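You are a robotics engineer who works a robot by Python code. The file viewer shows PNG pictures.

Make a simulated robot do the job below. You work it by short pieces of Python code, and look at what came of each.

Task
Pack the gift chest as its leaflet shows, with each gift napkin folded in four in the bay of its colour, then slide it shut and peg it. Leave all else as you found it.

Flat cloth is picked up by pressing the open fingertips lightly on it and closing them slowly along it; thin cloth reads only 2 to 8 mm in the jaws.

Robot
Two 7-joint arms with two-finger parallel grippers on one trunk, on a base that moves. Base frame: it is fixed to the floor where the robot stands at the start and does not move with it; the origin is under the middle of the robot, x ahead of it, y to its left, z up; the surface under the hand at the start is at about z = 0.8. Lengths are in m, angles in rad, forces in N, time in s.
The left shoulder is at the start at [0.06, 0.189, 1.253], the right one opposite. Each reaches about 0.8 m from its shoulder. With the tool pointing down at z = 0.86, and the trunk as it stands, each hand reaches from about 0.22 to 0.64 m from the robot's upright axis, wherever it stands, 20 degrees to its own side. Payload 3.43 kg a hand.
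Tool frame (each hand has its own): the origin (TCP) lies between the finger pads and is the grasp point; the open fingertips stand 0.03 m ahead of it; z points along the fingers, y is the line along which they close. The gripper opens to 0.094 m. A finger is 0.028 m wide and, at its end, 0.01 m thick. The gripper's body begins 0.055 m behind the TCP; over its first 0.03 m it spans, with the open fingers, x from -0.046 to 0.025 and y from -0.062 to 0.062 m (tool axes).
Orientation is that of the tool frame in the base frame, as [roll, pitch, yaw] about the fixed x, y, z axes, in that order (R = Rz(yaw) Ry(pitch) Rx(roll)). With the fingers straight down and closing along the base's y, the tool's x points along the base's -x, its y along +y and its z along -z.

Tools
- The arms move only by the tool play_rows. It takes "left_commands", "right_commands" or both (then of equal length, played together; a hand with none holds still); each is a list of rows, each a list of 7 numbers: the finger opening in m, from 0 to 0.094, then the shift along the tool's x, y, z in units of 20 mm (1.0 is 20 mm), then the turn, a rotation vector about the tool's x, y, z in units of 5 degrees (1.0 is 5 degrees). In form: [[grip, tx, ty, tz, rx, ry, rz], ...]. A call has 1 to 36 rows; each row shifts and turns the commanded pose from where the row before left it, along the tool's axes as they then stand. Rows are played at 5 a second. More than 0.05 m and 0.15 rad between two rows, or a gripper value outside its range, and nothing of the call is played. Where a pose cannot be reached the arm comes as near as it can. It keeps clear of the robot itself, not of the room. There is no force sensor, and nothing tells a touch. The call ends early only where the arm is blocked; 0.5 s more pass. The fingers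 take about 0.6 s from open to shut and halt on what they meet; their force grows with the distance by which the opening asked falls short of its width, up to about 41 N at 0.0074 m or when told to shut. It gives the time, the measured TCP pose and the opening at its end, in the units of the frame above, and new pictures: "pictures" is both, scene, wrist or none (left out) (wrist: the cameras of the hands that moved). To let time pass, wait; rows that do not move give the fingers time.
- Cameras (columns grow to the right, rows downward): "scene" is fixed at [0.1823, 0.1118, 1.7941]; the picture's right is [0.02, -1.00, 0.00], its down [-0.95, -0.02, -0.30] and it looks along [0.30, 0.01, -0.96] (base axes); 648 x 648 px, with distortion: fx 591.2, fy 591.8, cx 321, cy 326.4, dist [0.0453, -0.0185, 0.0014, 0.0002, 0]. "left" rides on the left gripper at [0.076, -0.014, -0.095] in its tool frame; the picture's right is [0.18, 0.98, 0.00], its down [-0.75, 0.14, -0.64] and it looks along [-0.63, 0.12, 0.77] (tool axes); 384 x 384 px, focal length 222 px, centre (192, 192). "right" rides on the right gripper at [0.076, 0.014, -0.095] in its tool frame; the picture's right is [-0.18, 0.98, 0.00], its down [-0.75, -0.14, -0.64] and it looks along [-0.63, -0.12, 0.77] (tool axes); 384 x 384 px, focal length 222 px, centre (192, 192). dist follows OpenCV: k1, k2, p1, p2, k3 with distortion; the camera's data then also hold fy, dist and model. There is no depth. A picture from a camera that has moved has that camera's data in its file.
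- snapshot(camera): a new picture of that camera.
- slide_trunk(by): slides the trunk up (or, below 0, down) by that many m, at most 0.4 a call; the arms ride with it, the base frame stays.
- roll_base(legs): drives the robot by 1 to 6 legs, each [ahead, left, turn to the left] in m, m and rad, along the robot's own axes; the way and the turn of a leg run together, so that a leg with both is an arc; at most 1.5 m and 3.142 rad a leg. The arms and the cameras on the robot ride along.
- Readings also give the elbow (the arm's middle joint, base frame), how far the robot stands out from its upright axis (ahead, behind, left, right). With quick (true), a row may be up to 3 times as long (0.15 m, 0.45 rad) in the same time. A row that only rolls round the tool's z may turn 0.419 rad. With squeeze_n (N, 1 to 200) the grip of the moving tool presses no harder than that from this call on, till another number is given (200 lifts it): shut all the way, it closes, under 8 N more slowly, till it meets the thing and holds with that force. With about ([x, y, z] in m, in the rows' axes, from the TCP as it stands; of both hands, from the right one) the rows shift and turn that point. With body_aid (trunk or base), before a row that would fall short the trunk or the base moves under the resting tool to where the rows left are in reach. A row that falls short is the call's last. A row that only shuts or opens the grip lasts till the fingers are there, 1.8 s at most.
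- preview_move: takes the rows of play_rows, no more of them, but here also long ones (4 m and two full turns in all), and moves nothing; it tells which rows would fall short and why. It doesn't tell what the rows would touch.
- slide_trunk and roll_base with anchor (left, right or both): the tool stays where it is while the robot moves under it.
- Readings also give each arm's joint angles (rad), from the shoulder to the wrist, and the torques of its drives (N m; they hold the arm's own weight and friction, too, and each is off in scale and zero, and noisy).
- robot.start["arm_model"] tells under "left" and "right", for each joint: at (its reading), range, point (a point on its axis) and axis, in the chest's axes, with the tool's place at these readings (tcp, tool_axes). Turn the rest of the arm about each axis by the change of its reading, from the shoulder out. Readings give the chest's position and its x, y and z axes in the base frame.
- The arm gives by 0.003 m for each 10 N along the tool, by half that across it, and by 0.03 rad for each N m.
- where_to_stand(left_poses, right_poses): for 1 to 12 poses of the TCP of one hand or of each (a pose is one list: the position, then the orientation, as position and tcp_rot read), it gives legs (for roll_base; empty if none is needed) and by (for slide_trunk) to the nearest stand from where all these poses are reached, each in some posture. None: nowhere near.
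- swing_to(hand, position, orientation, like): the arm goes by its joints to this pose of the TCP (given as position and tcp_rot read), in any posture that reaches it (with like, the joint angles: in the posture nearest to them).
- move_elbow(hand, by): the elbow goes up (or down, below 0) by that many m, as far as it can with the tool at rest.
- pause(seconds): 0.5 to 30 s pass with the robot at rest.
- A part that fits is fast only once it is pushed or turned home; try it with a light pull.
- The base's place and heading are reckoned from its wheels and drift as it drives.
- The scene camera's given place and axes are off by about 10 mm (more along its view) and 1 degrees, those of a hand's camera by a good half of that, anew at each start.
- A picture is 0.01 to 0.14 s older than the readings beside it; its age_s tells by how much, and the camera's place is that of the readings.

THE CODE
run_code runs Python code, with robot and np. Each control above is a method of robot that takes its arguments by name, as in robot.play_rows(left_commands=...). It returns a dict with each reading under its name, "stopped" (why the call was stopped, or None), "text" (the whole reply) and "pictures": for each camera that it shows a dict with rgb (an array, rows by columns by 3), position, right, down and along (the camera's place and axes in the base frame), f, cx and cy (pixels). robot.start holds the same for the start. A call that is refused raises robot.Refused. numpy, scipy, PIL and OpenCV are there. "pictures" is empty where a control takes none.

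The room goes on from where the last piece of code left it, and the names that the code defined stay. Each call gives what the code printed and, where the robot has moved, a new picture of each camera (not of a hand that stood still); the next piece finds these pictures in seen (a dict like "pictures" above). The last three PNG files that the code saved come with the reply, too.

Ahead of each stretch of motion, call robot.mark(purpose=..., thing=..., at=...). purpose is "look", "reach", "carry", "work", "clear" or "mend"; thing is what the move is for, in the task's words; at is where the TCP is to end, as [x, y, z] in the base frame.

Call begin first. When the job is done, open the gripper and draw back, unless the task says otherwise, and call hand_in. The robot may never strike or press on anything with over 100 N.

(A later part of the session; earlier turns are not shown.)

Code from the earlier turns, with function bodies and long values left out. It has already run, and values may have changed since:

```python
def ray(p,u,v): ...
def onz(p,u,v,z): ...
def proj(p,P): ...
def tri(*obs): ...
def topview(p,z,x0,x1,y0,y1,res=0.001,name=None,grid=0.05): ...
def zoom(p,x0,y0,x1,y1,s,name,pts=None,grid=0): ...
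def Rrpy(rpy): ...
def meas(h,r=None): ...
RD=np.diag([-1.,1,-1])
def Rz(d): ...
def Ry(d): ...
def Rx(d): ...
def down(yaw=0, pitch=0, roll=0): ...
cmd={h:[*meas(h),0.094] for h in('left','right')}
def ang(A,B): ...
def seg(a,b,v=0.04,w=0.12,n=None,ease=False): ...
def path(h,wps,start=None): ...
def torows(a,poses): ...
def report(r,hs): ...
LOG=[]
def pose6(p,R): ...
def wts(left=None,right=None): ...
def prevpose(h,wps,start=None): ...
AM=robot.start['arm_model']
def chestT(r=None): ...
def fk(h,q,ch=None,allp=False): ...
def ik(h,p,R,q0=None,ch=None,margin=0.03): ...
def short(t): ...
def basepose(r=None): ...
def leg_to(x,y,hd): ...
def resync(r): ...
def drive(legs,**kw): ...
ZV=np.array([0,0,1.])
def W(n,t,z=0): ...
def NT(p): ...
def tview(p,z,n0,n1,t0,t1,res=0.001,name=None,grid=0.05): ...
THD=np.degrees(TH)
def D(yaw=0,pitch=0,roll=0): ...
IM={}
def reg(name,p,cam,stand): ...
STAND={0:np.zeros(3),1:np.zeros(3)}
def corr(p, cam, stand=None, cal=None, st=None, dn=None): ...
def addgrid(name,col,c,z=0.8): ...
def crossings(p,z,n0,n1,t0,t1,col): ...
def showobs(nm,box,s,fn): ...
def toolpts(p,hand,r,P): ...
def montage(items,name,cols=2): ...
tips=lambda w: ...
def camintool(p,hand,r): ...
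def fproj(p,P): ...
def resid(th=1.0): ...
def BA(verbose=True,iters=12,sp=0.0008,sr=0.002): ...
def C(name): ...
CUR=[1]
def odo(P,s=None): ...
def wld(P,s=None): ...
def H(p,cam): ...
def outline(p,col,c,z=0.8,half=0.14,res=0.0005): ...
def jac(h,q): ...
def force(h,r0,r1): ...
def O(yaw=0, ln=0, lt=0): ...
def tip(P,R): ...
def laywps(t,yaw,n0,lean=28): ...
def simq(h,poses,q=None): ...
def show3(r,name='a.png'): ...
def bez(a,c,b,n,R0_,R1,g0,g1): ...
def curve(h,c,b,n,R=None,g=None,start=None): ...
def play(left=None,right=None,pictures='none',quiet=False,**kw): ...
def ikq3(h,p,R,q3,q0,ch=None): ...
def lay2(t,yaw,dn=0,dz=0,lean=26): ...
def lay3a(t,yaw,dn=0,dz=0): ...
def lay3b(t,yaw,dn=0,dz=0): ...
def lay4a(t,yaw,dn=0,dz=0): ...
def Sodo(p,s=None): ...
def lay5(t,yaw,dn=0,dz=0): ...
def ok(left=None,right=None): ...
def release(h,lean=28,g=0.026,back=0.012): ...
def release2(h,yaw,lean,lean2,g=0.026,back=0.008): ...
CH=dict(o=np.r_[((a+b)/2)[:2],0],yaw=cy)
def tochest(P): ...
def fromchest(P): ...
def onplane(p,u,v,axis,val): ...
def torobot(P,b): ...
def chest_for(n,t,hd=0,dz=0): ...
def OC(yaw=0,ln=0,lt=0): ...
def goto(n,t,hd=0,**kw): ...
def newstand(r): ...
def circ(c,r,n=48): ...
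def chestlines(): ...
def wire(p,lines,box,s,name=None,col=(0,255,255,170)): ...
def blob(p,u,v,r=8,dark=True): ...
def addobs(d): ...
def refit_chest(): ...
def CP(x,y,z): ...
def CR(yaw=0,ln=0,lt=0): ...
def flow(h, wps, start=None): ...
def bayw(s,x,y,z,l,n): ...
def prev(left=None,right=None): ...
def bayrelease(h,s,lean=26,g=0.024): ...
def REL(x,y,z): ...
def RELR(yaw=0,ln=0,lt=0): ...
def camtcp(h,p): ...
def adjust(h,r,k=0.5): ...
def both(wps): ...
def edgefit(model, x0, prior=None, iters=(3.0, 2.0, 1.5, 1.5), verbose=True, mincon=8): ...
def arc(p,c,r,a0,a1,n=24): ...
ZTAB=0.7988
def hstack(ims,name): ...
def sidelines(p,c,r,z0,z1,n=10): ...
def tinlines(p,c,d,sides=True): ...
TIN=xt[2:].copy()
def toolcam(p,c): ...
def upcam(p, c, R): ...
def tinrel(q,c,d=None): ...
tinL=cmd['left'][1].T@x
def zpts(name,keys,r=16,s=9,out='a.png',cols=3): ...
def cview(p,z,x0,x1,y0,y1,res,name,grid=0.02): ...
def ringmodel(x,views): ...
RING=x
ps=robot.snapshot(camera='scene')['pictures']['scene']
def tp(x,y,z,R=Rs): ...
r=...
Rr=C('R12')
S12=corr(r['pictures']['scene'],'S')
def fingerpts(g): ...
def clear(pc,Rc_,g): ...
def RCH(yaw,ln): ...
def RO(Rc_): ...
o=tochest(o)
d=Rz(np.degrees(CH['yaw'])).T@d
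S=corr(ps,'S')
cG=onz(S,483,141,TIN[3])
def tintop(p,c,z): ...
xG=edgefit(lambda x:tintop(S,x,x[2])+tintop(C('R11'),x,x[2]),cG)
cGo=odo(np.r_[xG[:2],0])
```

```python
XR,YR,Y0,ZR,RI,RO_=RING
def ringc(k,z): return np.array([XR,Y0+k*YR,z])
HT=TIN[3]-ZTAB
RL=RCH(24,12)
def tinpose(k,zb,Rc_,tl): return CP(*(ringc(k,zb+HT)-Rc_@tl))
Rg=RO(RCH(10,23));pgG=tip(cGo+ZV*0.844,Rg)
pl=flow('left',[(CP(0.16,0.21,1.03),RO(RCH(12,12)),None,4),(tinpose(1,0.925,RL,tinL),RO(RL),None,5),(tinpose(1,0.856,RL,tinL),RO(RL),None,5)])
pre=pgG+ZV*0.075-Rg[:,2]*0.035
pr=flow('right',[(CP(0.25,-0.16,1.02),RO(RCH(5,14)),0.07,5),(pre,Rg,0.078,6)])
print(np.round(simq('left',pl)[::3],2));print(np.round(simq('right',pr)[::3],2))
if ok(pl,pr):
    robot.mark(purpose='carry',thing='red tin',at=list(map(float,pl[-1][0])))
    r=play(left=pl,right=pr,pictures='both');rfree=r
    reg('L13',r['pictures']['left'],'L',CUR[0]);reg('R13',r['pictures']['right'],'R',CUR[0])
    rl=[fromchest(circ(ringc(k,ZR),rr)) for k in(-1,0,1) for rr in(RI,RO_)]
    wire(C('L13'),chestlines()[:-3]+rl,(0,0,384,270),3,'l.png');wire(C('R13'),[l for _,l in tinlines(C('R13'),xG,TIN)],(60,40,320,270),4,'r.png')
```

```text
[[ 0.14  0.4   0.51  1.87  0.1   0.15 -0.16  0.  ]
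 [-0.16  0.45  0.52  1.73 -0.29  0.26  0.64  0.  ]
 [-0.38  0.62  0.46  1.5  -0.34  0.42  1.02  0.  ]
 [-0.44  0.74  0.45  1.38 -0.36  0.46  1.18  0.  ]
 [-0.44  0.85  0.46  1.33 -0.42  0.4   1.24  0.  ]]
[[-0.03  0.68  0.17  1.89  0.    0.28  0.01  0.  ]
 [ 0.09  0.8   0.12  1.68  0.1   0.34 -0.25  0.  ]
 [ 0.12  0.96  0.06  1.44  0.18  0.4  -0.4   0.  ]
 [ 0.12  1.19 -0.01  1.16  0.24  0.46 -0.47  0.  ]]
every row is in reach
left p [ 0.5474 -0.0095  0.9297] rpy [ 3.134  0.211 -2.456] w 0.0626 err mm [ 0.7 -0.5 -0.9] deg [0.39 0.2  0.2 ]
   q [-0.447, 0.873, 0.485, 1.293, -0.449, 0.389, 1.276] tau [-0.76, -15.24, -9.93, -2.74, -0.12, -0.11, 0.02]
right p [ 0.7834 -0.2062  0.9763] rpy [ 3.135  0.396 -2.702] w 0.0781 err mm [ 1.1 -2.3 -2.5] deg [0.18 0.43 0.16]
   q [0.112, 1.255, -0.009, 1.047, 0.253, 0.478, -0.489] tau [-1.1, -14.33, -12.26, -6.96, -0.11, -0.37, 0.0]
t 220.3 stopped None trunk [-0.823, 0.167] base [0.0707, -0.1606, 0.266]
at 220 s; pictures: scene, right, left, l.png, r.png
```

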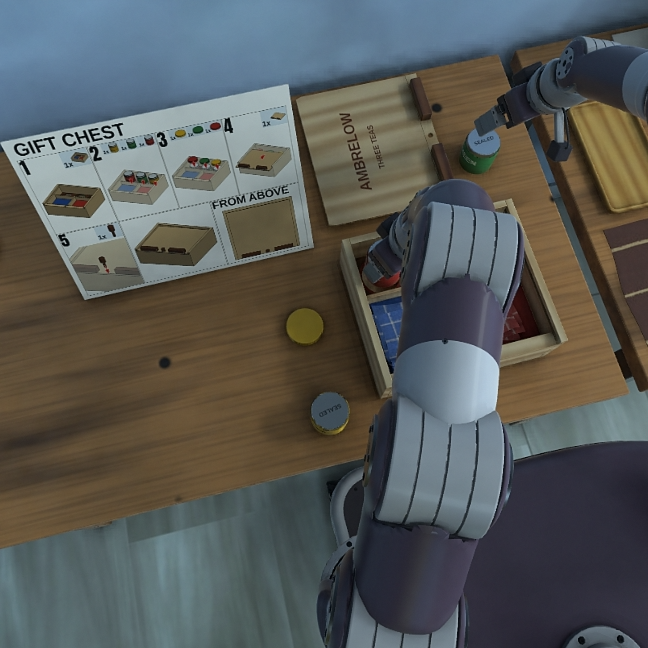

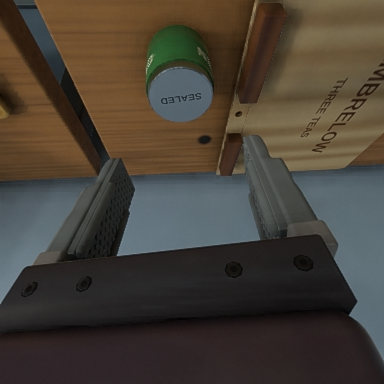

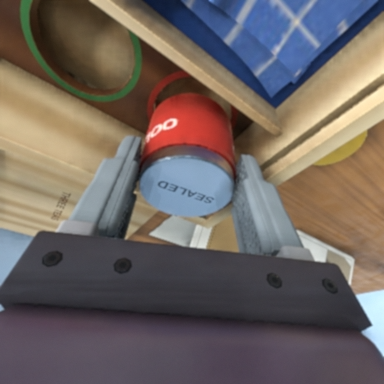

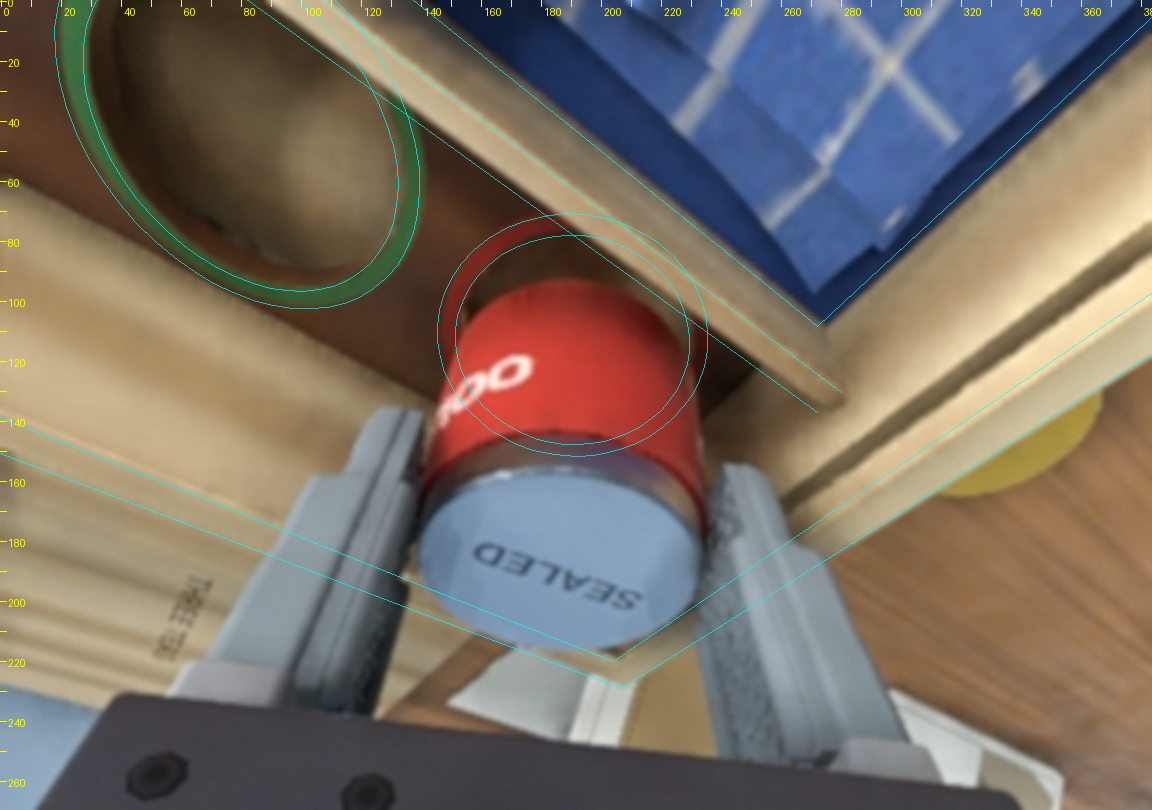

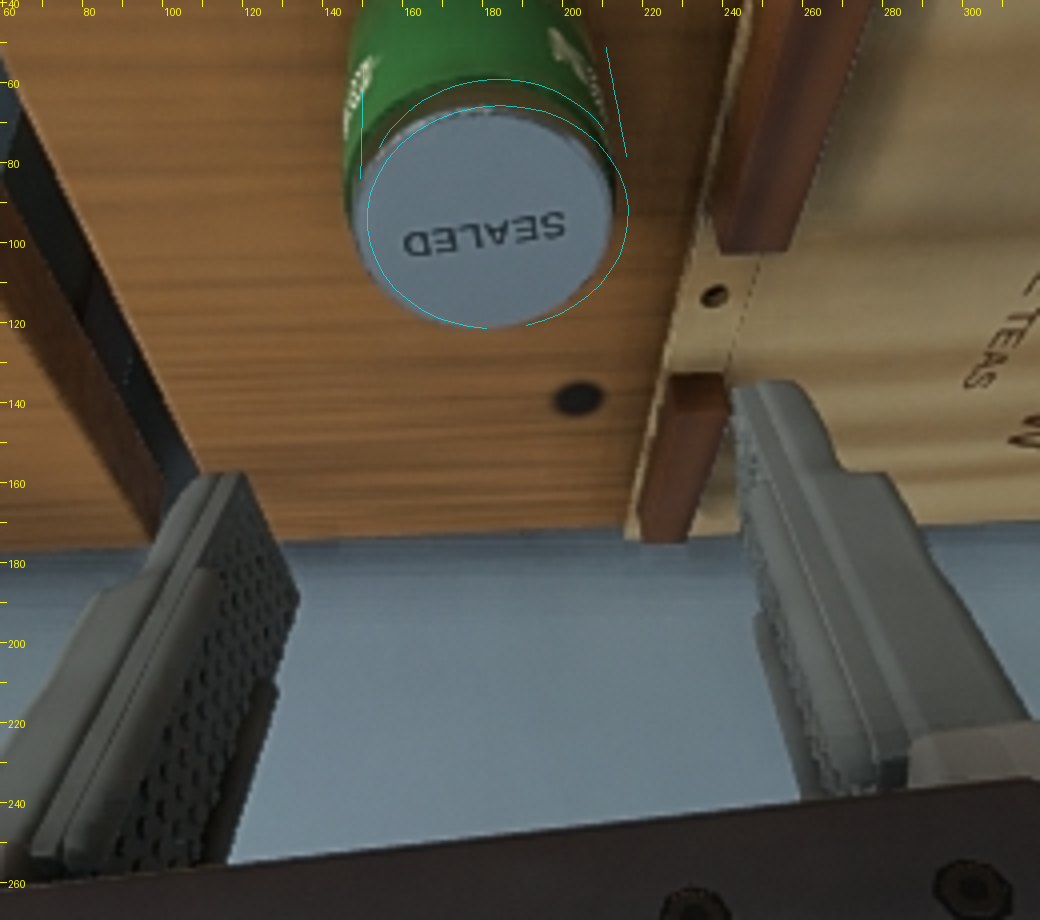

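```python
def ringrel(q,x,k0,spec):
    # x: centre of ring k0 from the TCP (chest axes), yaw
    L=[];A=Rz(np.degrees(x[3]))
    for k,(a0,a1),rads in spec:
        for rad in rads:
            a=np.radians(np.linspace(a0,a1,max(6,int(abs(a1-a0)/6))));rr=RI if rad=='i' else RO_
            L.append((q,np.c_[rr*np.cos(a),(k-k0)*YR+rr*np.sin(a),0*a]@A.T+x[:3]))
    return L
def tinfull(q,x,rb=None,rt=None,bottom=(-60,60)):
    # x: top centre, then the bottom's xy offset
    rb=rb or TIN[0];rt=rt or TIN[1];c=x[:3];b=c+np.r_[x[3:5],-HT]
    L=[(q,arc(q,c,rt,-170,170,40)),(q,arc(q,c-ZV*(TIN[3]-TIN[2]),rt,-55,55)),(q,arc(q,b,rb,*bottom))]
    for l in sidelines(q,c,rb,c[2]-0.06,c[2]-0.025): L.append((q,l+np.outer((c[2]-l[:,2])/HT,np.r_[x[3:5],0])))
    return L
pL=r['pictures']['left']
q=upcam(pL,'L',RL);pc=tochest(wld(cmd['left'][0]))
spec=[(0,(-75,150),'oi'),(1,(-150,-85),'oi')]
x0=np.r_[ringc(1,ZR)-pc,0]
xr_=edgefit(lambda x:ringrel(q,x,1,spec),x0,prior=lambda y:np.array([y[3]/0.006]),iters=(3,2,1.5,1.5))
xt=edgefit(lambda x:tinfull(q,x),np.r_[RL@tinL,0,0],iters=(3,2,1.5,1.5))
print('ring expected',x0,'ring - tin bottom',xr_[:3]-(xt[:3]+np.r_[xt[3:5],-HT]),'ring - top',xr_[:3]-xt[:3])
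xs=edgefit(lambda x:tinfull(q,x,rb=x[5],rt=x[6]),np.r_[xt,TIN[0],TIN[1]],prior=lambda y:np.array([y[3]/0.0005,y[4]/0.0005,(y[5]-0.0316)/0.0003]),iters=(2,1.5,1.5))
print('ring - tin bottom',xr_[:3]-(xs[:3]+np.r_[xs[3:5],-HT]))
wire(q,[l for _,l in ringrel(q,xr_,1,spec)+tinfull(q,xs,xs[5],xs[6])],(10,0,270,230),4.5,'l.png')
qg=upcam(r['pictures']['right'],'R',cmd['right'][1]);x0=np.r_[cGo[:2],TIN[3]]-cmd['right'][0]
xg=edgefit(lambda x:tinrel(qg,x),x0+np.array([0,-0.002,0]),iters=(4,3,2,1.5));print('green off',xg-x0)
```

```text
x [ 0.0074  0.0045 -0.0898 -0.0002] rms px 0.28 n 88 sd mm [0.26 0.05 0.27 2.24]
x [ 0.0066  0.0017 -0.007   0.0032  0.0024] rms px 0.49 n 89 sd mm [0.18 0.14 0.22 0.15 0.16]
ring expected [ 0.0077  0.0035 -0.0892  0.    ] ring - tin bottom [-0.0024  0.0004 -0.0163] ring - top [ 0.0008  0.0028 -0.0828]
x [ 0.0069  0.0018 -0.0072  0.0037  0.0027  0.0316  0.0293] rms px 0.44 n 87 sd mm [1.22 0.71 1.17 0.54 0.35 0.27 0.43]
ring - tin bottom [-0.0032 -0.     -0.016 ]
x [ 0.0247  0.009  -0.1121] rms px 0.81 n 74 sd mm [0.35 0.18 0.5 ]
green off [ 0.0018 -0.0018  0.0014]
at 220 s; pictures: l.png
```

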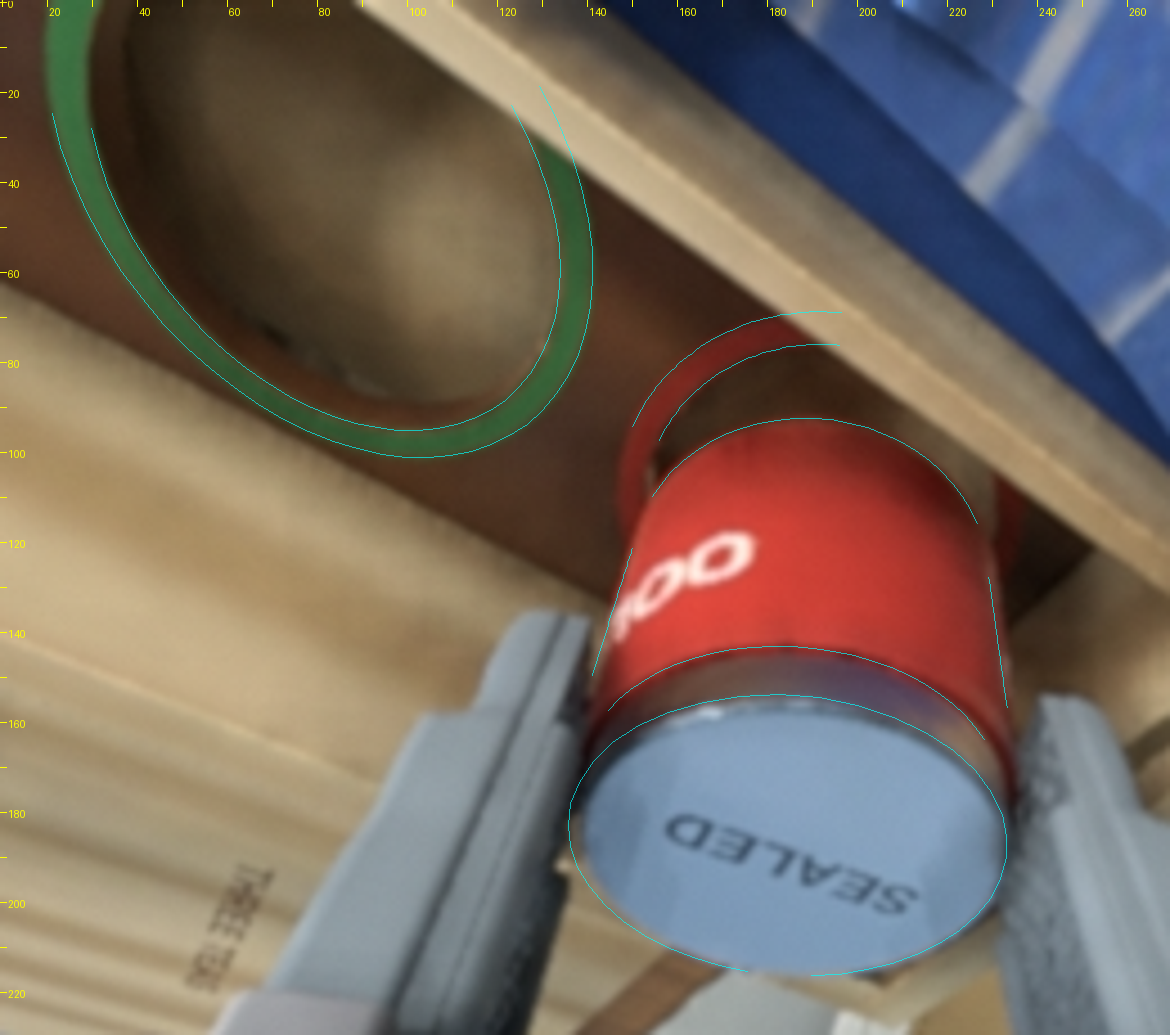

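```python
for i in(50,51):
    q_=upcam(LOG[i]['pictures']['left'],'L',RL)
    edgefit(lambda x:tinfull(q_,x),np.r_[RL@tinL,0.003,0.002],iters=(3,2,1.5,1.5));edgefit(lambda x:tinrel(q_,x),RL@tinL,iters=(3,2,1.5,1.5))
q_=upcam(IM['L10']['p'],'L',RL);edgefit(lambda x:tinfull(q_,x),np.r_[RL@tinL,0.003,0.002],iters=(3,2,1.5,1.5));edgefit(lambda x:tinrel(q_,x),RL@tinL,iters=(3,2,1.5,1.5))
edgefit(lambda x:tinrel(q,x),RL@tinL,iters=(3,2,1.5,1.5))
montage([(p,(115,80,260,225),4.5,[(188,92.5),(139,184),(234,188),(188,216),(184,154.5),(141,140),(239.5,160)]) for p in(LOG[50]['pictures']['left'],LOG[51]['pictures']['left'],IM['L10']['p'],pL)],'a.png')
```

```text
x [ 0.0054  0.0032 -0.0073  0.0032  0.0018] rms px 0.46 n 78 sd mm [0.17 0.16 0.2  0.16 0.2 ]
x [ 0.0054  0.0037 -0.0074] rms px 0.41 n 62 sd mm [0.16 0.11 0.18]
x [ 0.0077  0.0035 -0.0081  0.0027  0.0016] rms px 0.46 n 90 sd mm [0.18 0.11 0.2  0.15 0.16]
x [ 0.0078  0.0036 -0.0082] rms px 0.29 n 66 sd mm [0.15 0.09 0.18]
x [ 0.0068  0.0018 -0.0072  0.0032  0.0033] rms px 0.6 n 91 sd mm [0.2  0.15 0.26 0.15 0.19]
x [ 0.0078  0.0034 -0.0084] rms px 0.39 n 63 sd mm [0.15 0.11 0.16]
x [ 0.0067  0.0025 -0.0076] rms px 0.91 n 65 sd mm [0.2  0.14 0.21]
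at 220 s; pictures: a.png
```

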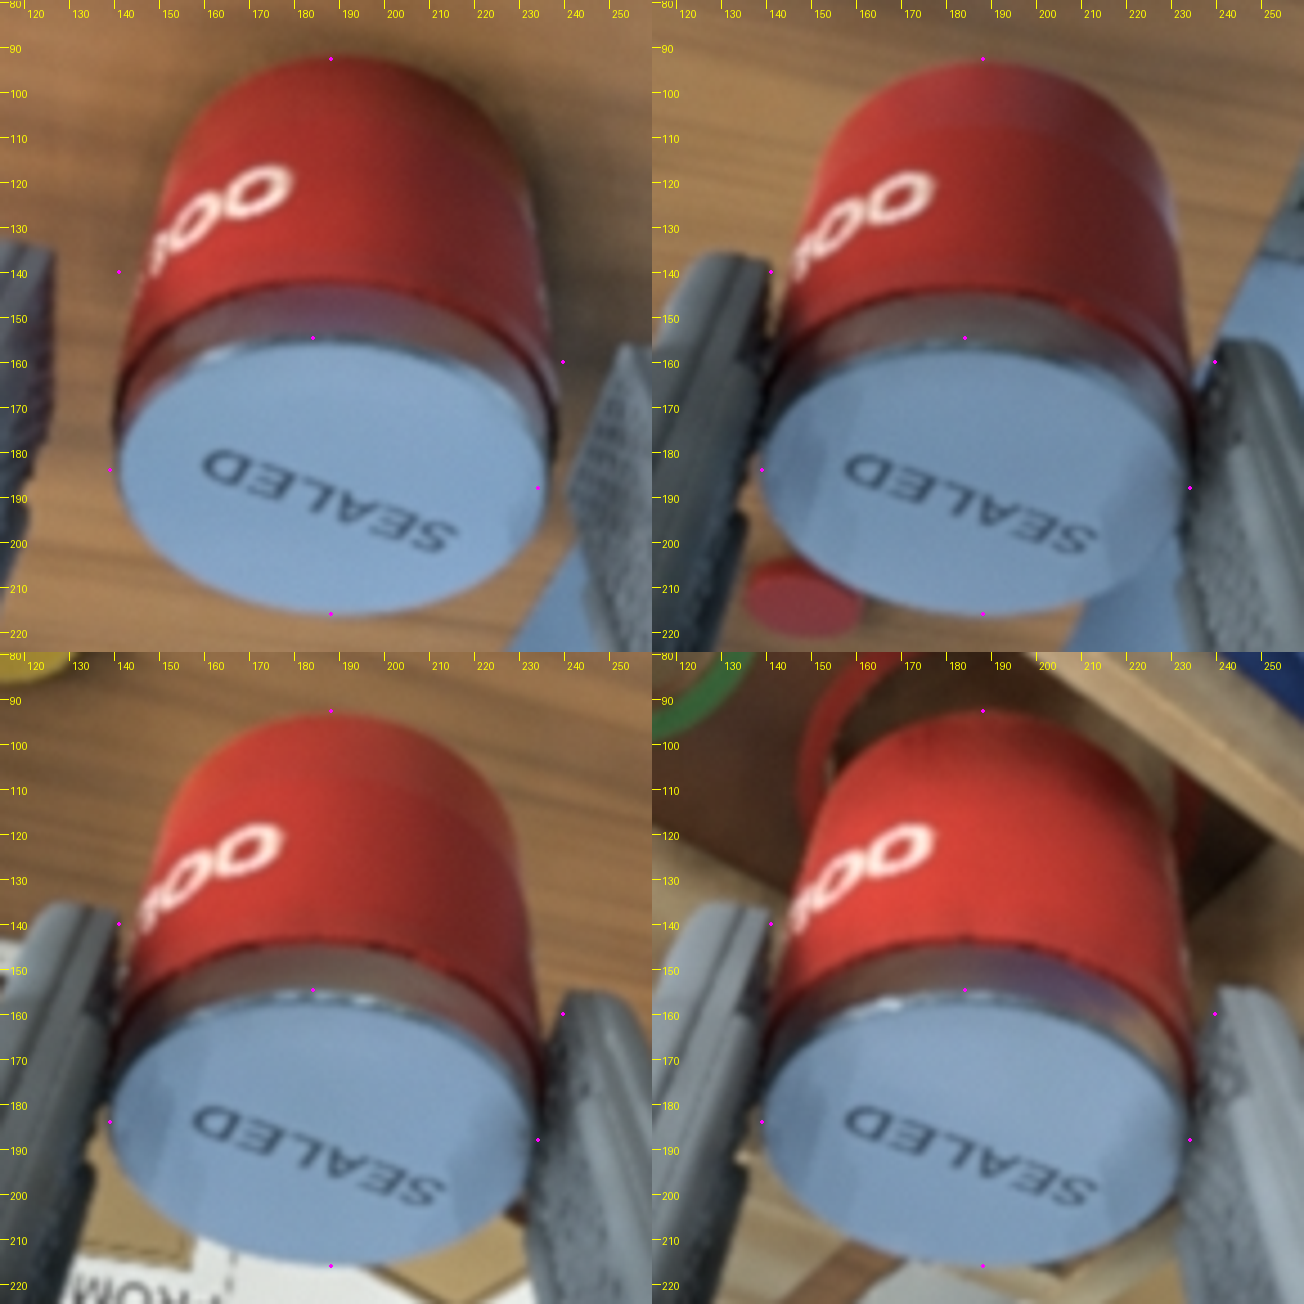

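```python
def CV(v): return Rz(np.degrees(CH['yaw']-STAND[CUR[0]][2]))@np.array(v,float)
p0=cmd['left'][0]+CV((-0.0004,0.0007,0));zb0=0.8565
pl=path('left',[dict(p=p0-ZV*0.008,n=2),dict(p=p0-ZV*0.024,n=3),dict(p=p0-ZV*(zb0-0.811),n=4)])
pgG2=pgG+np.array([0.0012,-0.0018,0.001])
pr=flow('right',[(pgG2+ZV*0.04,Rg,0.078,4),(pgG2,Rg,0.078,4)])
if ok(pl,pr):
    robot.mark(purpose='carry',thing='red tin',at=list(map(float,pl[-1][0])))
    r=play(left=pl,right=pr,pictures='both')
    print('F',force('left',rfree,r))
    q=upcam(r['pictures']['left'],'L',RL);spec=[(0,(-75,150),'oi')]
    x1=edgefit(lambda x:ringrel(q,x,1,spec),xr_+np.array([0.0004,-0.0007,zb0-0.811,0]),prior=lambda y:np.array([y[3]/0.003]),iters=(5,3,2,1.5))
    wire(q,[l for _,l in ringrel(q,x1,1,spec+[(1,(-180,180),'oi')])+tinrel(q,RL@tinL)],(0,0,300,240),3.6,'l.png')
    qg=upcam(r['pictures']['right'],'R',cmd['right'][1]);x0=np.r_[cGo[:2],TIN[3]]-pgG
    xg=edgefit(lambda x:tinrel(qg,x),x0,iters=(4,3,2,1.5));print('green off',xg-x0,'tool',Rg.T@xg)
    wire(qg,[l for _,l in tinrel(qg,xg)],(90,60,280,240),5,'r.png')
```

```text
every row is in reach
left p [ 0.5464 -0.0079  0.8853] rpy [ 3.137  0.212 -2.454] w 0.0626 err mm [0.3 0.6 0.2] deg [0.29 0.05 0.28]
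   q [-0.442, 0.988, 0.513, 1.199, -0.506, 0.342, 1.333] tau [0.3, -14.52, -9.74, -2.1, -0.15, -0.1, -0.03]
right p [ 0.7956 -0.2     0.8718] rpy [ 3.136  0.402 -2.702] w 0.0781 err mm [-0.3 -0.1 -0.8] deg [0.28 0.1  0.14]
   q [0.106, 1.682, -0.087, 0.623, 0.218, 0.545, -0.447] tau [-1.0, -14.77, -11.9, -7.0, -0.05, -0.48, -0.08]
t 222.5 stopped None trunk [-0.823, 0.167] base [0.0707, -0.1606, 0.266]
F [-0.6365 -1.1837  1.9577]
x [ 0.008   0.0021 -0.0448  0.0001] rms px 0.28 n 55 sd mm [0.5  0.06 0.43 3.  ]
x [ 0.0086  0.0038 -0.0077] rms px 0.75 n 75 sd mm [0.24 0.1  0.17]
green off [-0.002  -0.0012 -0.0014] tool [-0.0057 -0.0002  0.0108]
at 223 s; pictures: scene, right, left, l.png, r.png
```

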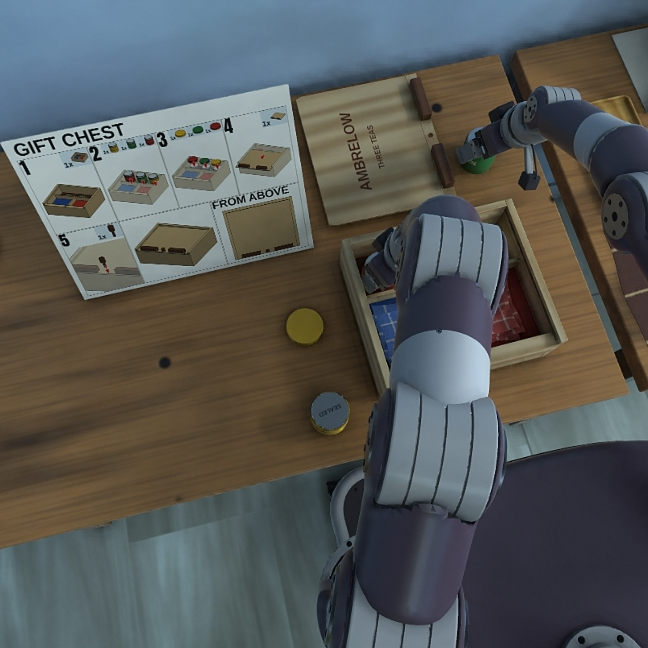

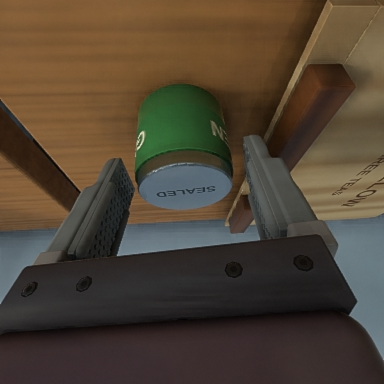

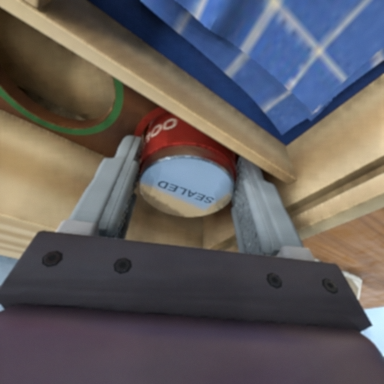

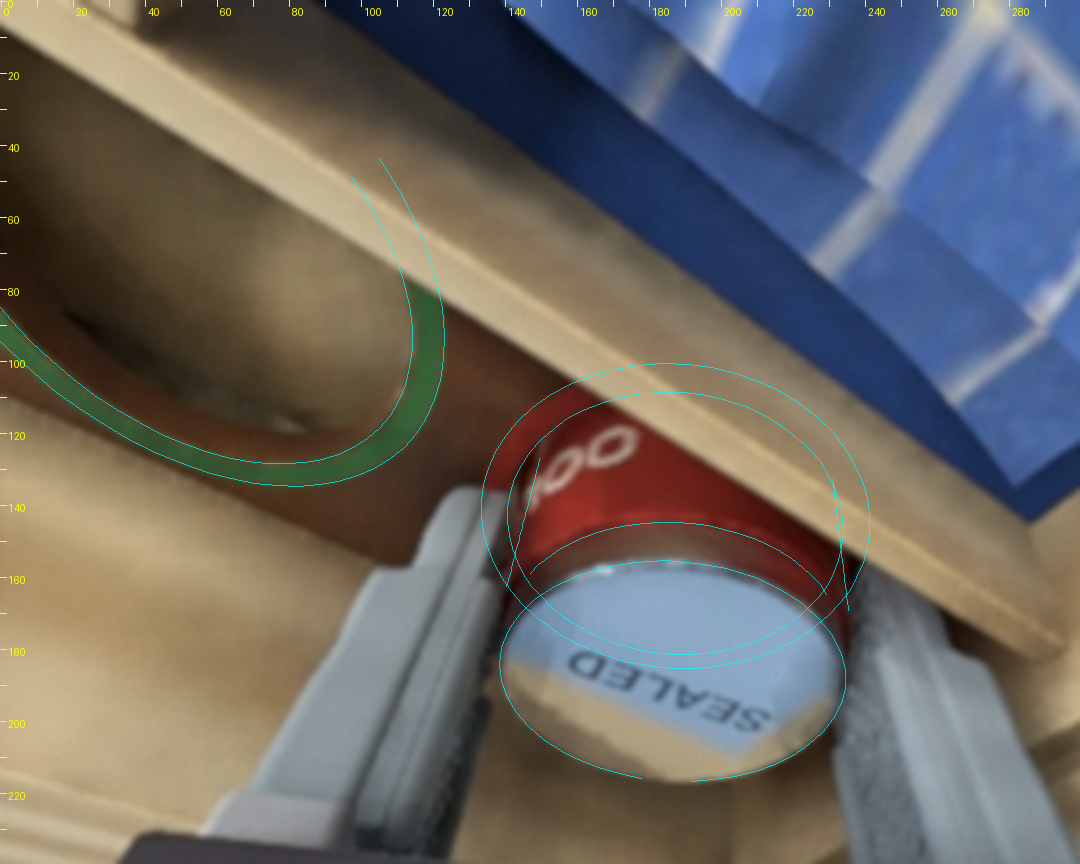

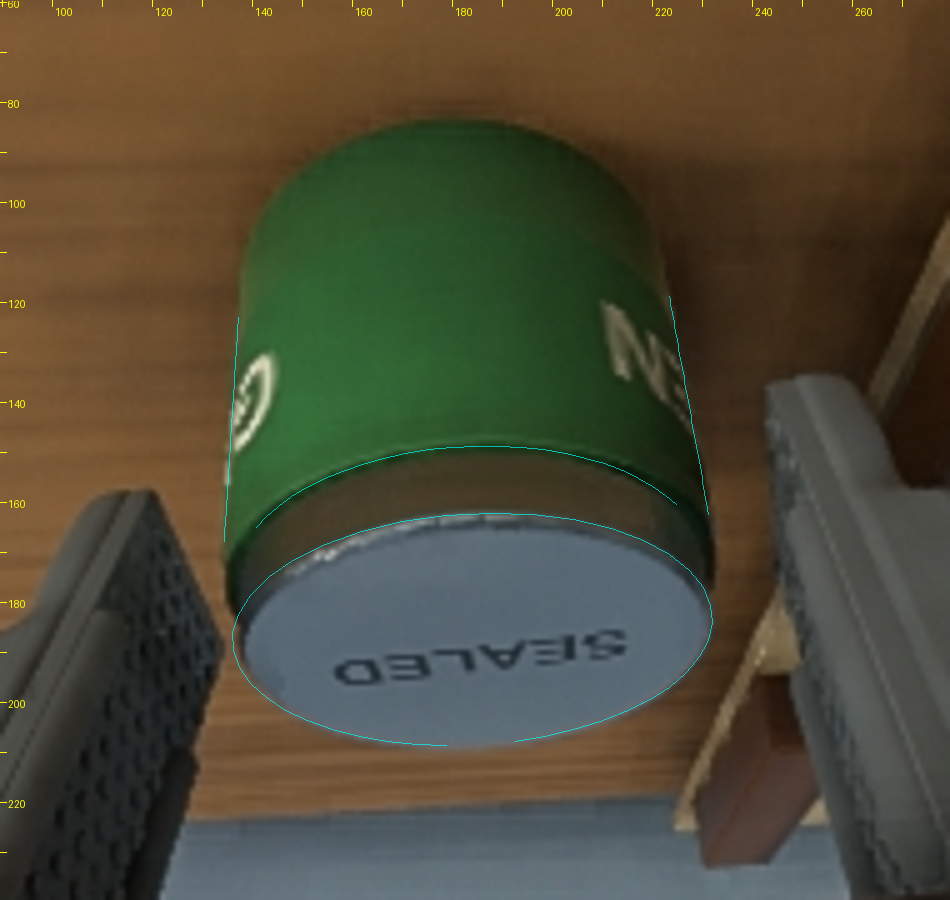

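```python
rA=r
pl=path('left',[dict(p=cmd['left'][0]+CV((0,-0.0011,-0.005)),n=3),dict(n=1)])
pr=path('right',[dict(g=0.064,n=2),dict(g=0.055,n=2),dict(n=1)])
robot.mark(purpose='carry',thing='red tin',at=list(map(float,pl[-1][0])))
r=play(left=pl,right=pr,pictures='wrist',squeeze_n=200)
print('F',force('left',rfree,r),force('left',rA,r))
q=upcam(r['pictures']['left'],'L',RL)
x2=edgefit(lambda x:ringrel(q,x,1,[(0,(-45,110),'oi')]),x1+np.array([0,0.0011,0.005,0]),prior=lambda y:np.array([y[3]/0.003]),iters=(5,3,2,1.5))
qg=upcam(r['pictures']['right'],'R',Rg);xg=edgefit(lambda x:tinrel(qg,x),xg,iters=(3,2,1.5));tinR=Rg.T@xg;print(tinR)
```

```text
left p [ 0.5457 -0.0084  0.8821] rpy [ 3.134  0.214 -2.453] w 0.0626 err mm [-0.7  1.1  2. ] deg [0.49 0.07 0.37]
   q [-0.445, 1.0, 0.515, 1.187, -0.513, 0.344, 1.342] tau [-0.96, -13.86, -8.82, -2.36, -0.05, -0.39, -0.01]
right p [ 0.7955 -0.1999  0.8719] rpy [ 3.136  0.402 -2.702] w 0.0627 err mm [-0.4 -0.  -0.7] deg [0.28 0.1  0.14]
   q [0.106, 1.691, -0.091, 0.613, 0.218, 0.553, -0.447] tau [-0.68, -13.84, -11.14, -6.33, -0.13, -0.27, -0.08]
t 224.0 stopped None trunk [-0.823, 0.167] base [0.0707, -0.1606, 0.266]
F [-0.6914  1.1032  4.328 ] [-0.0541  2.2816  2.3646]
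x [ 0.0086  0.0029 -0.0417 -0.0001] rms px 0.27 n 47 sd mm [0.68 0.07 0.59 3.  ]
x [ 0.0079  0.0043 -0.0077] rms px 0.61 n 75 sd mm [0.24 0.11 0.18]
[-0.0053  0.0005  0.0106]
at 224 s; pictures: scene, right, left
```

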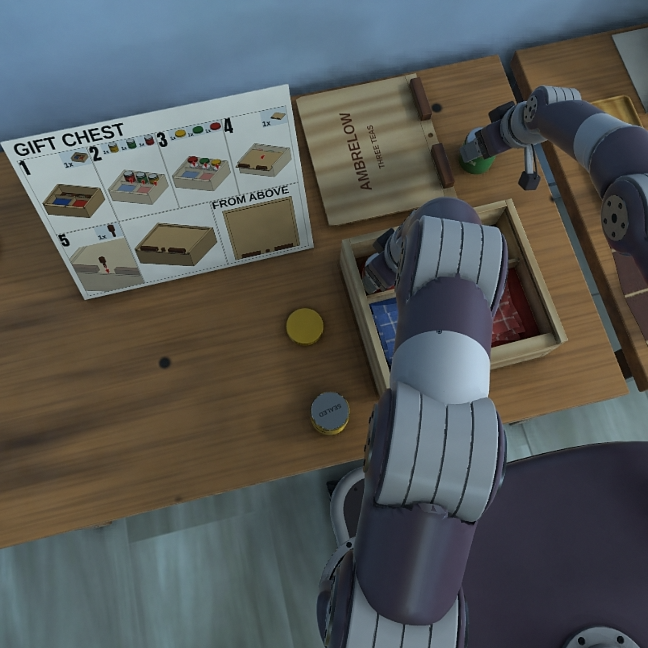

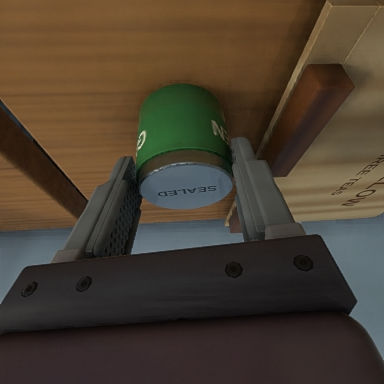

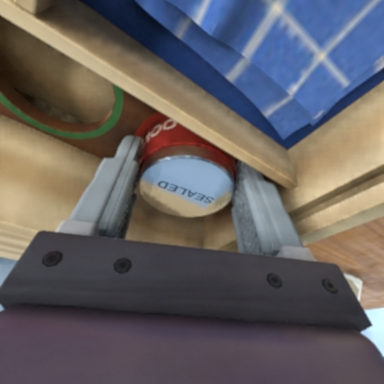

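```python
ZFL=0.8085
S=corr(robot.snapshot(camera='scene')['pictures']['scene'],'S')
cY=onz(S,330,410,0.865);xY=edgefit(lambda x:tintop(S,x,0.865),cY[:2]);print(NT(np.r_[xY,0]),tochest(np.r_[xY,0]))
for ln in(4,6,8):
  for psi in(-25,-30,-35,-40):
    Rc_=RCH(psi,ln);pc=tip(ringc(-1,ZFL+HT-0.0205),Rc_)
    print(ln,psi,[clear(pc,Rc_,g).tolist() for g in(0.0626,0.068)])
RG=RCH(10,23);pc=ringc(0,ZFL+HT)-RG@tinR;print('green',pc,[clear(pc,RG,g).tolist() for g in(0.0626,0.075)],'low corner',(fingerpts(0.063)@RG.T+pc)[:,2].min())
RG0=RCH(0,23);pc=ringc(0,ZFL+HT)-RG0@tinR;print('green',pc,[clear(pc,RG0,g).tolist() for g in(0.0626,0.075)])
print(np.round(ik('right',CP(*pc),RO(RG0),[-0.1,0.8,0.2,1.7,0,-0.1,0.1])[0],2))
```

```text
x [0.3118 0.0958] rms px 0.94 n 36 sd mm [0.25 0.3 ]
[0.3259 0.0146 0.    ] [-0.0065  0.2386  0.    ]
4 -25 [[1.0, 12.5, 7.7], [-1.5, 11.4, 6.8]]
4 -30 [[1.9, 9.4, 5.6], [-0.4, 8.1, 4.6]]
4 -35 [[3.2, 6.6, 3.7], [1.0, 5.1, 2.2]]
4 -40 [[4.8, 4.1, 1.7], [2.7, 2.3, -0.0]]
6 -25 [[1.4, 12.8, 6.7], [-1.0, 11.6, 5.8]]
6 -30 [[2.4, 10.1, 4.7], [0.1, 8.8, 3.9]]
6 -35 [[3.8, 7.5, 3.0], [1.5, 5.9, 1.4]]
6 -40 [[5.4, 4.9, 1.0], [3.4, 3.1, -0.6]]
8 -25 [[1.8, 12.8, 5.7], [-0.6, 11.7, 4.8]]
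8 -30 [[2.9, 10.2, 3.8], [0.6, 8.8, 3.2]]
8 -35 [[4.3, 7.8, 2.3], [2.1, 6.3, 0.8]]
8 -40 [[6.1, 5.6, 0.4], [4.0, 3.9, -1.2]]
green [ 0.1934 -0.0016  0.8827] [[84.7, 20.2, 10.0], [78.6, 19.1, 9.0]] low corner 0.8496003319853359
green [ 0.1932 -0.0001  0.8827] [[90.1, 27.2, 16.9], [83.9, 27.2, 16.9]]
[-0.32  1.07  0.26  1.66  0.51 -0.26 -0.19]
at 224 s; pictures: none, as the robot has not moved
```

```python
p0=cmd['left'][0];u=cmd['left'][1][:,1]
p1=p0-u*0.0008+ZV*0.0015
pl0=path('left',[dict(p=p1,g=0.067,n=2),dict(n=1)])
RY=RCH(-36,6);RYg=RO(RCH(-20,6));cYo=odo(np.r_[xY,0]);pgY=tip(cYo+ZV*0.8445,RYg)
pl1=flow('left',[(p1+ZV*0.03,None,0.067,2),(p1+ZV*0.075,None,0.067,2),(CP(0.12,0.16,1.0),RO(RCH(8,9)),0.078,4),(pgY+ZV*0.085,RYg,0.08,6)],start=pl0[-1])
RG=RCH(13,23);q0=cmd['right'][0]
pr0=path('right',[dict(n=3)])
pr1=flow('right',[(q0+ZV*0.05,None,None,3),(CP(0.33,-0.125,1.0),None,None,4),(tinpose(0,0.925,RG,tinR),RO(RG),None,5),(tinpose(0,0.856,RG,tinR),RO(RG),None,5)])
print(np.round(simq('left',pl1)[::2],2));print(np.round(simq('right',pr1)[::2],2))
print([np.round(tochest(wld(p+R@tinR))-[0,0,HT],3).tolist() for p,R,g in pr1])
okk=ok(pl0+pl1,pr0+pr1)
```

```text
[[-0.44  0.97  0.51  1.2  -0.47  0.36  1.3   0.  ]
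 [-0.44  0.87  0.49  1.29 -0.43  0.39  1.25  0.  ]
 [-0.42  0.75  0.47  1.41 -0.37  0.39  1.1   0.  ]
 [-0.34  0.51  0.6   1.62 -0.33  0.28  0.86  0.  ]
 [-0.26  0.37  0.67  1.8  -0.3   0.16  0.61  0.  ]
 [-0.18  0.31  0.72  1.95 -0.38  0.04  0.46  0.  ]
 [-0.09  0.14  1.    1.92 -0.48 -0.04  0.3   0.  ]]
[[ 0.1   1.63 -0.1   0.69  0.21  0.54 -0.44  0.  ]
 [ 0.1   1.52 -0.11  0.83  0.22  0.52 -0.45  0.  ]
 [ 0.08  1.31 -0.11  1.13  0.24  0.43 -0.45  0.  ]
 [ 0.04  1.09 -0.03  1.39  0.27  0.31 -0.45  0.  ]
 [-0.08  0.87  0.16  1.61  0.41  0.12 -0.52  0.  ]
 [-0.24  0.62  0.47  1.67  0.52 -0.02 -0.5   0.  ]
 [-0.27  0.57  0.56  1.64  0.51 -0.04 -0.46  0.  ]
 [-0.27  0.55  0.75  1.48  0.45 -0.04 -0.41  0.  ]
 [-0.27  0.58  0.94  1.27  0.39 -0.05 -0.34  0.  ]]
[[0.394, -0.162, 0.814], [0.394, -0.162, 0.831], [0.394, -0.162, 0.848], [0.389, -0.158, 0.871], [0.375, -0.149, 0.896], [0.358, -0.137, 0.917], [0.339, -0.123, 0.926], [0.313, -0.101, 0.926], [0.278, -0.07, 0.926], [0.242, -0.036, 0.926], [0.213, -0.01, 0.925], [0.202, 0.0, 0.925], [0.202, 0.0, 0.921], [0.202, 0.0, 0.91], [0.202, 0.0, 0.895], [0.202, 0.0, 0.876], [0.202, 0.0, 0.856]]
every row is in reach
at 224 s; pictures: scene
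```

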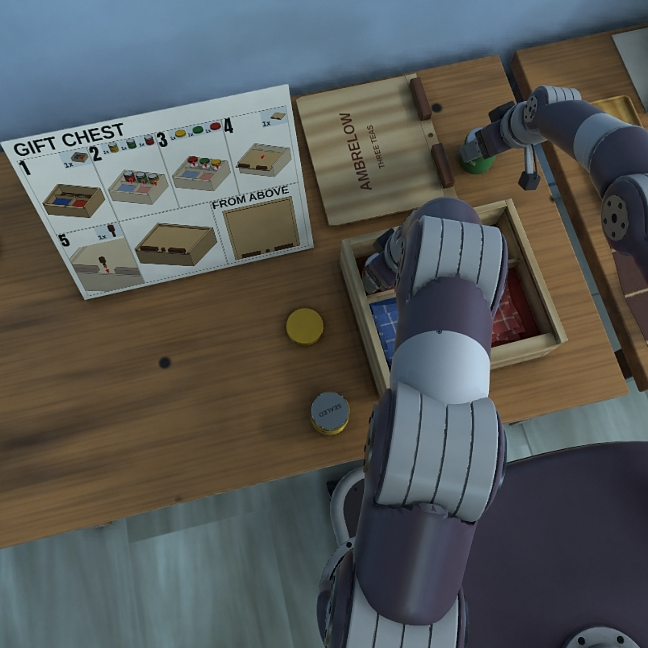

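```python
robot.mark(purpose='clear',thing='red tin',at=list(map(float,p1)))
r=play(left=pl0,quiet=True);print(r['left_width'],force('left',rfree,r))
robot.mark(purpose='carry',thing='green tin',at=list(map(float,pr1[-1][0])))
r=play(left=pl1,right=pr1,pictures='both');rfree=r
q=upcam(r['pictures']['right'],'R',RG);pc=tochest(wld(cmd['right'][0]))
x0=np.r_[ringc(0,ZR)-pc,0]
wire(q,[l for _,l in ringrel(q,x0,0,[(k,(-180,180),'oi') for k in(-1,0,1)])+tinrel(q,RG@tinR)],(0,0,384,240),3,'r.png')
HL=H(r['pictures']['left'],'L');wire(HL,[l for _,l in tinlines(HL,cYo,TIN)],(60,40,320,270),4,'l.png')
```

```text
0.0672 [0.459  0.4337 1.3018]
left p [0.3096 0.088  0.9614] rpy [-3.141  0.103  3.054] w 0.0792 err mm [-0.   1.9  2.1] deg [-0.03  0.1  -0.2 ]
   q [-0.042, 0.03, 1.159, 1.894, -0.642, -0.051, 0.333] tau [-0.6, -6.65, -7.56, -0.47, -0.02, -0.25, -0.02]
right p [ 0.57   -0.0949  0.9295] rpy [ 3.141  0.396 -2.652] w 0.0627 err mm [ 1.2 -0.8 -0.7] deg [-0.12  0.29 -0.11]
   q [-0.271, 0.548, 0.969, 1.248, 0.681, -0.028, -0.637] tau [-0.94, -10.47, -10.71, -5.21, -0.19, -0.44, -0.04]
t 229.5 stopped None trunk [-0.823, 0.167] base [0.0707, -0.1606, 0.266]
at 230 s; pictures: scene, right, left, r.png, l.png
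```

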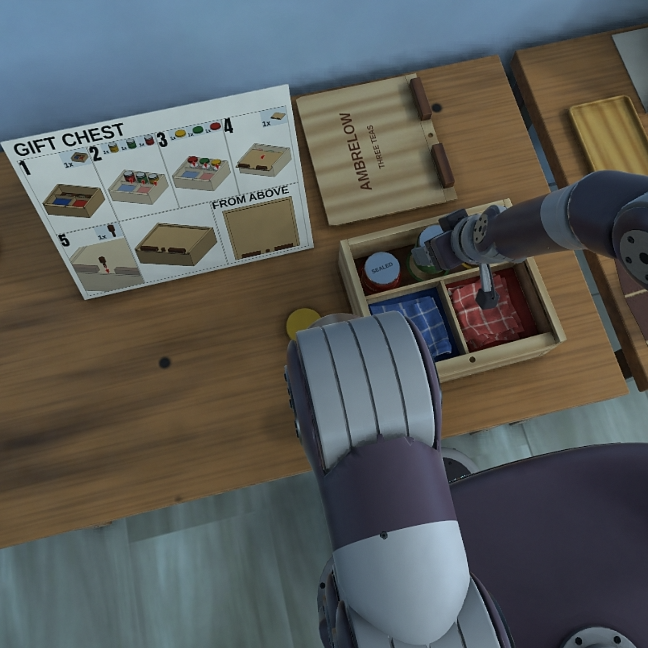

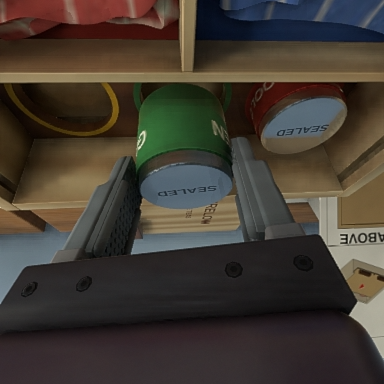

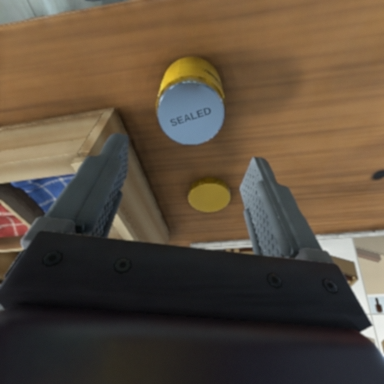

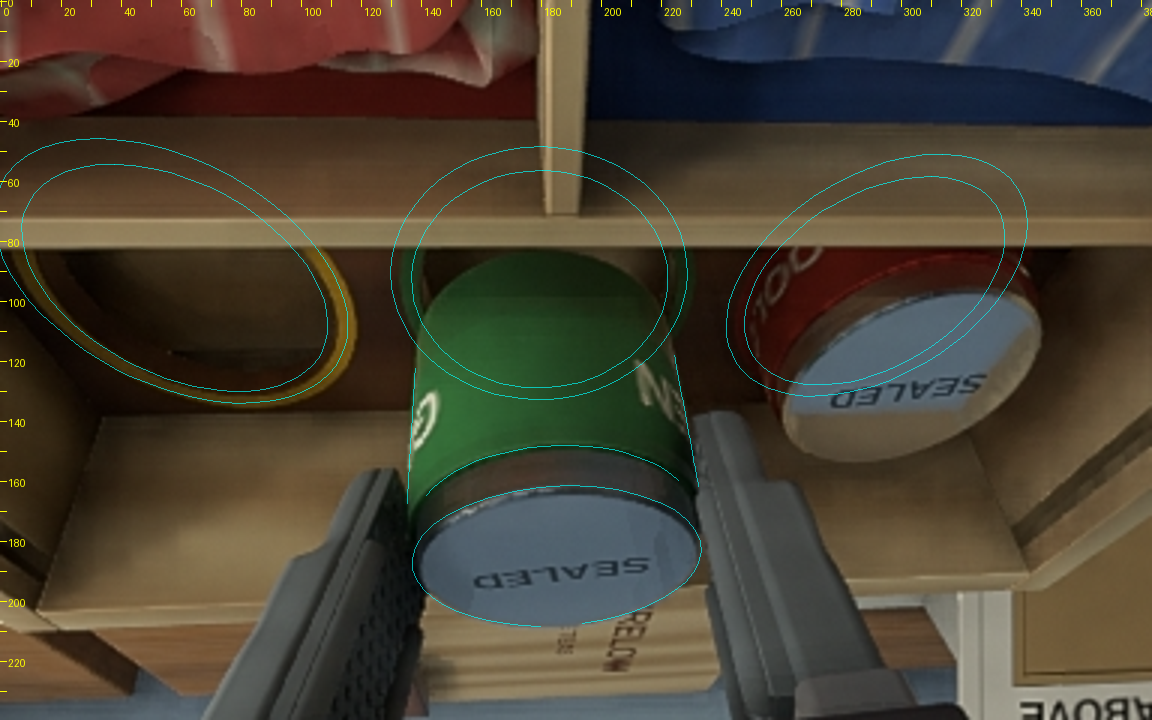

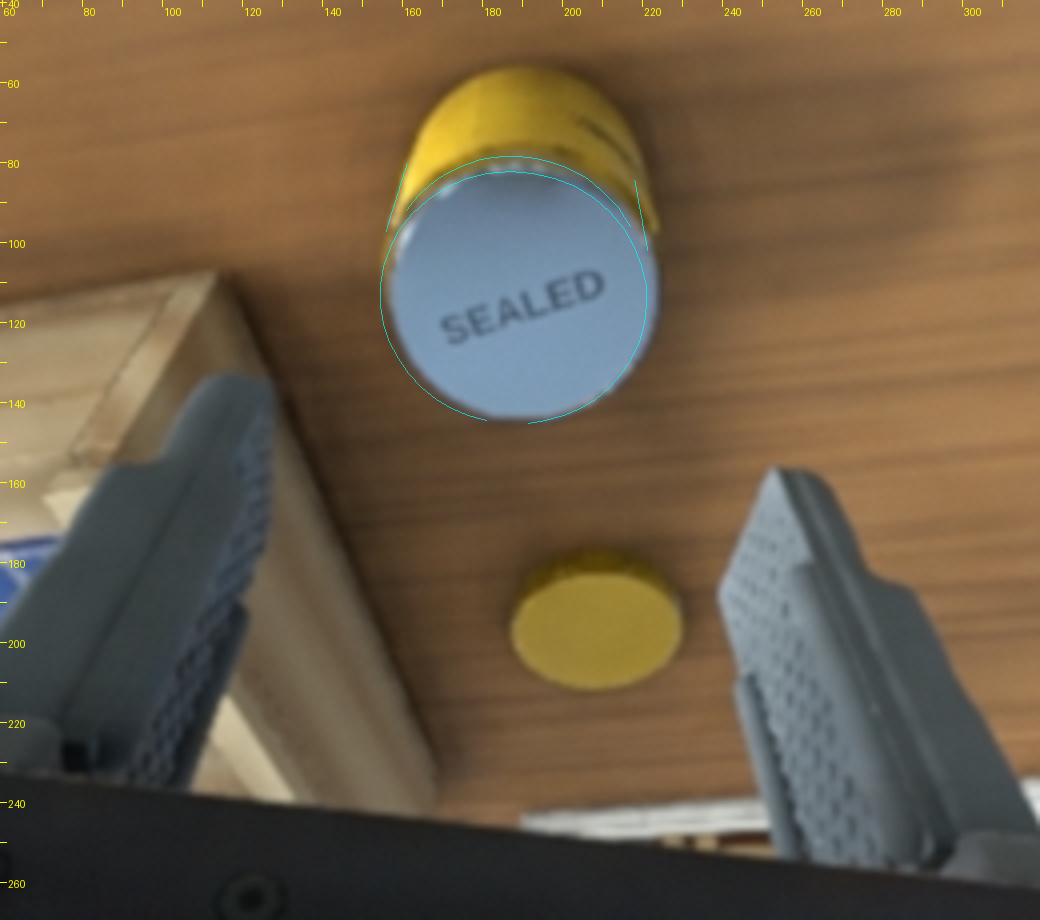

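```python
spec=[(-1,(-35,110),'o'),(-1,(-35,110),'i'),(0,(-110,-75),'oi'),(0,(85,110),'oi')]
xr_=edgefit(lambda x:ringrel(q,x,0,spec),x0+np.array([0,0.002,0,0]),prior=lambda y:np.array([y[3]/0.004,(y[2]-x0[2])/0.001]),iters=(3,2,1.5,1.5),mincon=4)
xt=edgefit(lambda x:tinrel(q,x),RG@tinR,iters=(2,1.5,1.5))
print('ring-top',xr_[:3]-xt,xr_[:3]-RG@tinR,'exp',x0)
wire(q,[l for _,l in ringrel(q,xr_,0,[(k,(-180,180),'oi') for k in(-1,0,1)])+tinrel(q,xt)],(0,60,260,220),4.5,'r.png')
ql=upcam(r['pictures']['left'],'L',cmd['left'][1]);y0=np.r_[cYo[:2],TIN[3]]-cmd['left'][0]
xy=edgefit(lambda x:tinrel(ql,x),y0,iters=(4,3,2,1.5));print('yellow off',xy-y0)
Sn=r['pictures']['scene']
def sshift(a,b,box):
    import cv2
    x0,y0,x1,y1=box;A=a['rgb'][y0:y1,x0:x1].mean(2).astype(np.float32);B=b['rgb'][y0:y1,x0:x1].mean(2).astype(np.float32)
    _,M=cv2.findTransformECC(A,B,np.eye(2,3,dtype=np.float32),cv2.MOTION_TRANSLATION,(3,200,1e-6),None,3);return M[:,2]
print([sshift(S12,Sn,b) for b in[(333,230,356,255),(462,348,484,370),(548,325,575,352),(320,205,345,232)]])
```

```text
x [ 0.0096  0.0047 -0.088   0.0024] rms px 0.29 n 71 sd mm [0.33 0.07 0.23 3.86]
x [ 0.0091  0.0024 -0.0079] rms px 0.63 n 71 sd mm [0.24 0.08 0.16]
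ring-top [ 0.0005  0.0023 -0.0801] [ 0.001   0.0022 -0.0804] exp [ 0.0086  0.0025 -0.0888  0.    ]
x [ 0.0003 -0.0009 -0.0939] rms px 0.52 n 75 sd mm [0.17 0.08 0.4 ]
yellow off [-0.0029 -0.0006  0.0001]
[array([-2.0975,  0.6117], dtype=float32), array([-0.9606,  0.0338], dtype=float32), array([-1.1605, -0.5762], dtype=float32), array([ 0.0281, -0.0265], dtype=float32)]
at 230 s; pictures: r.png
```

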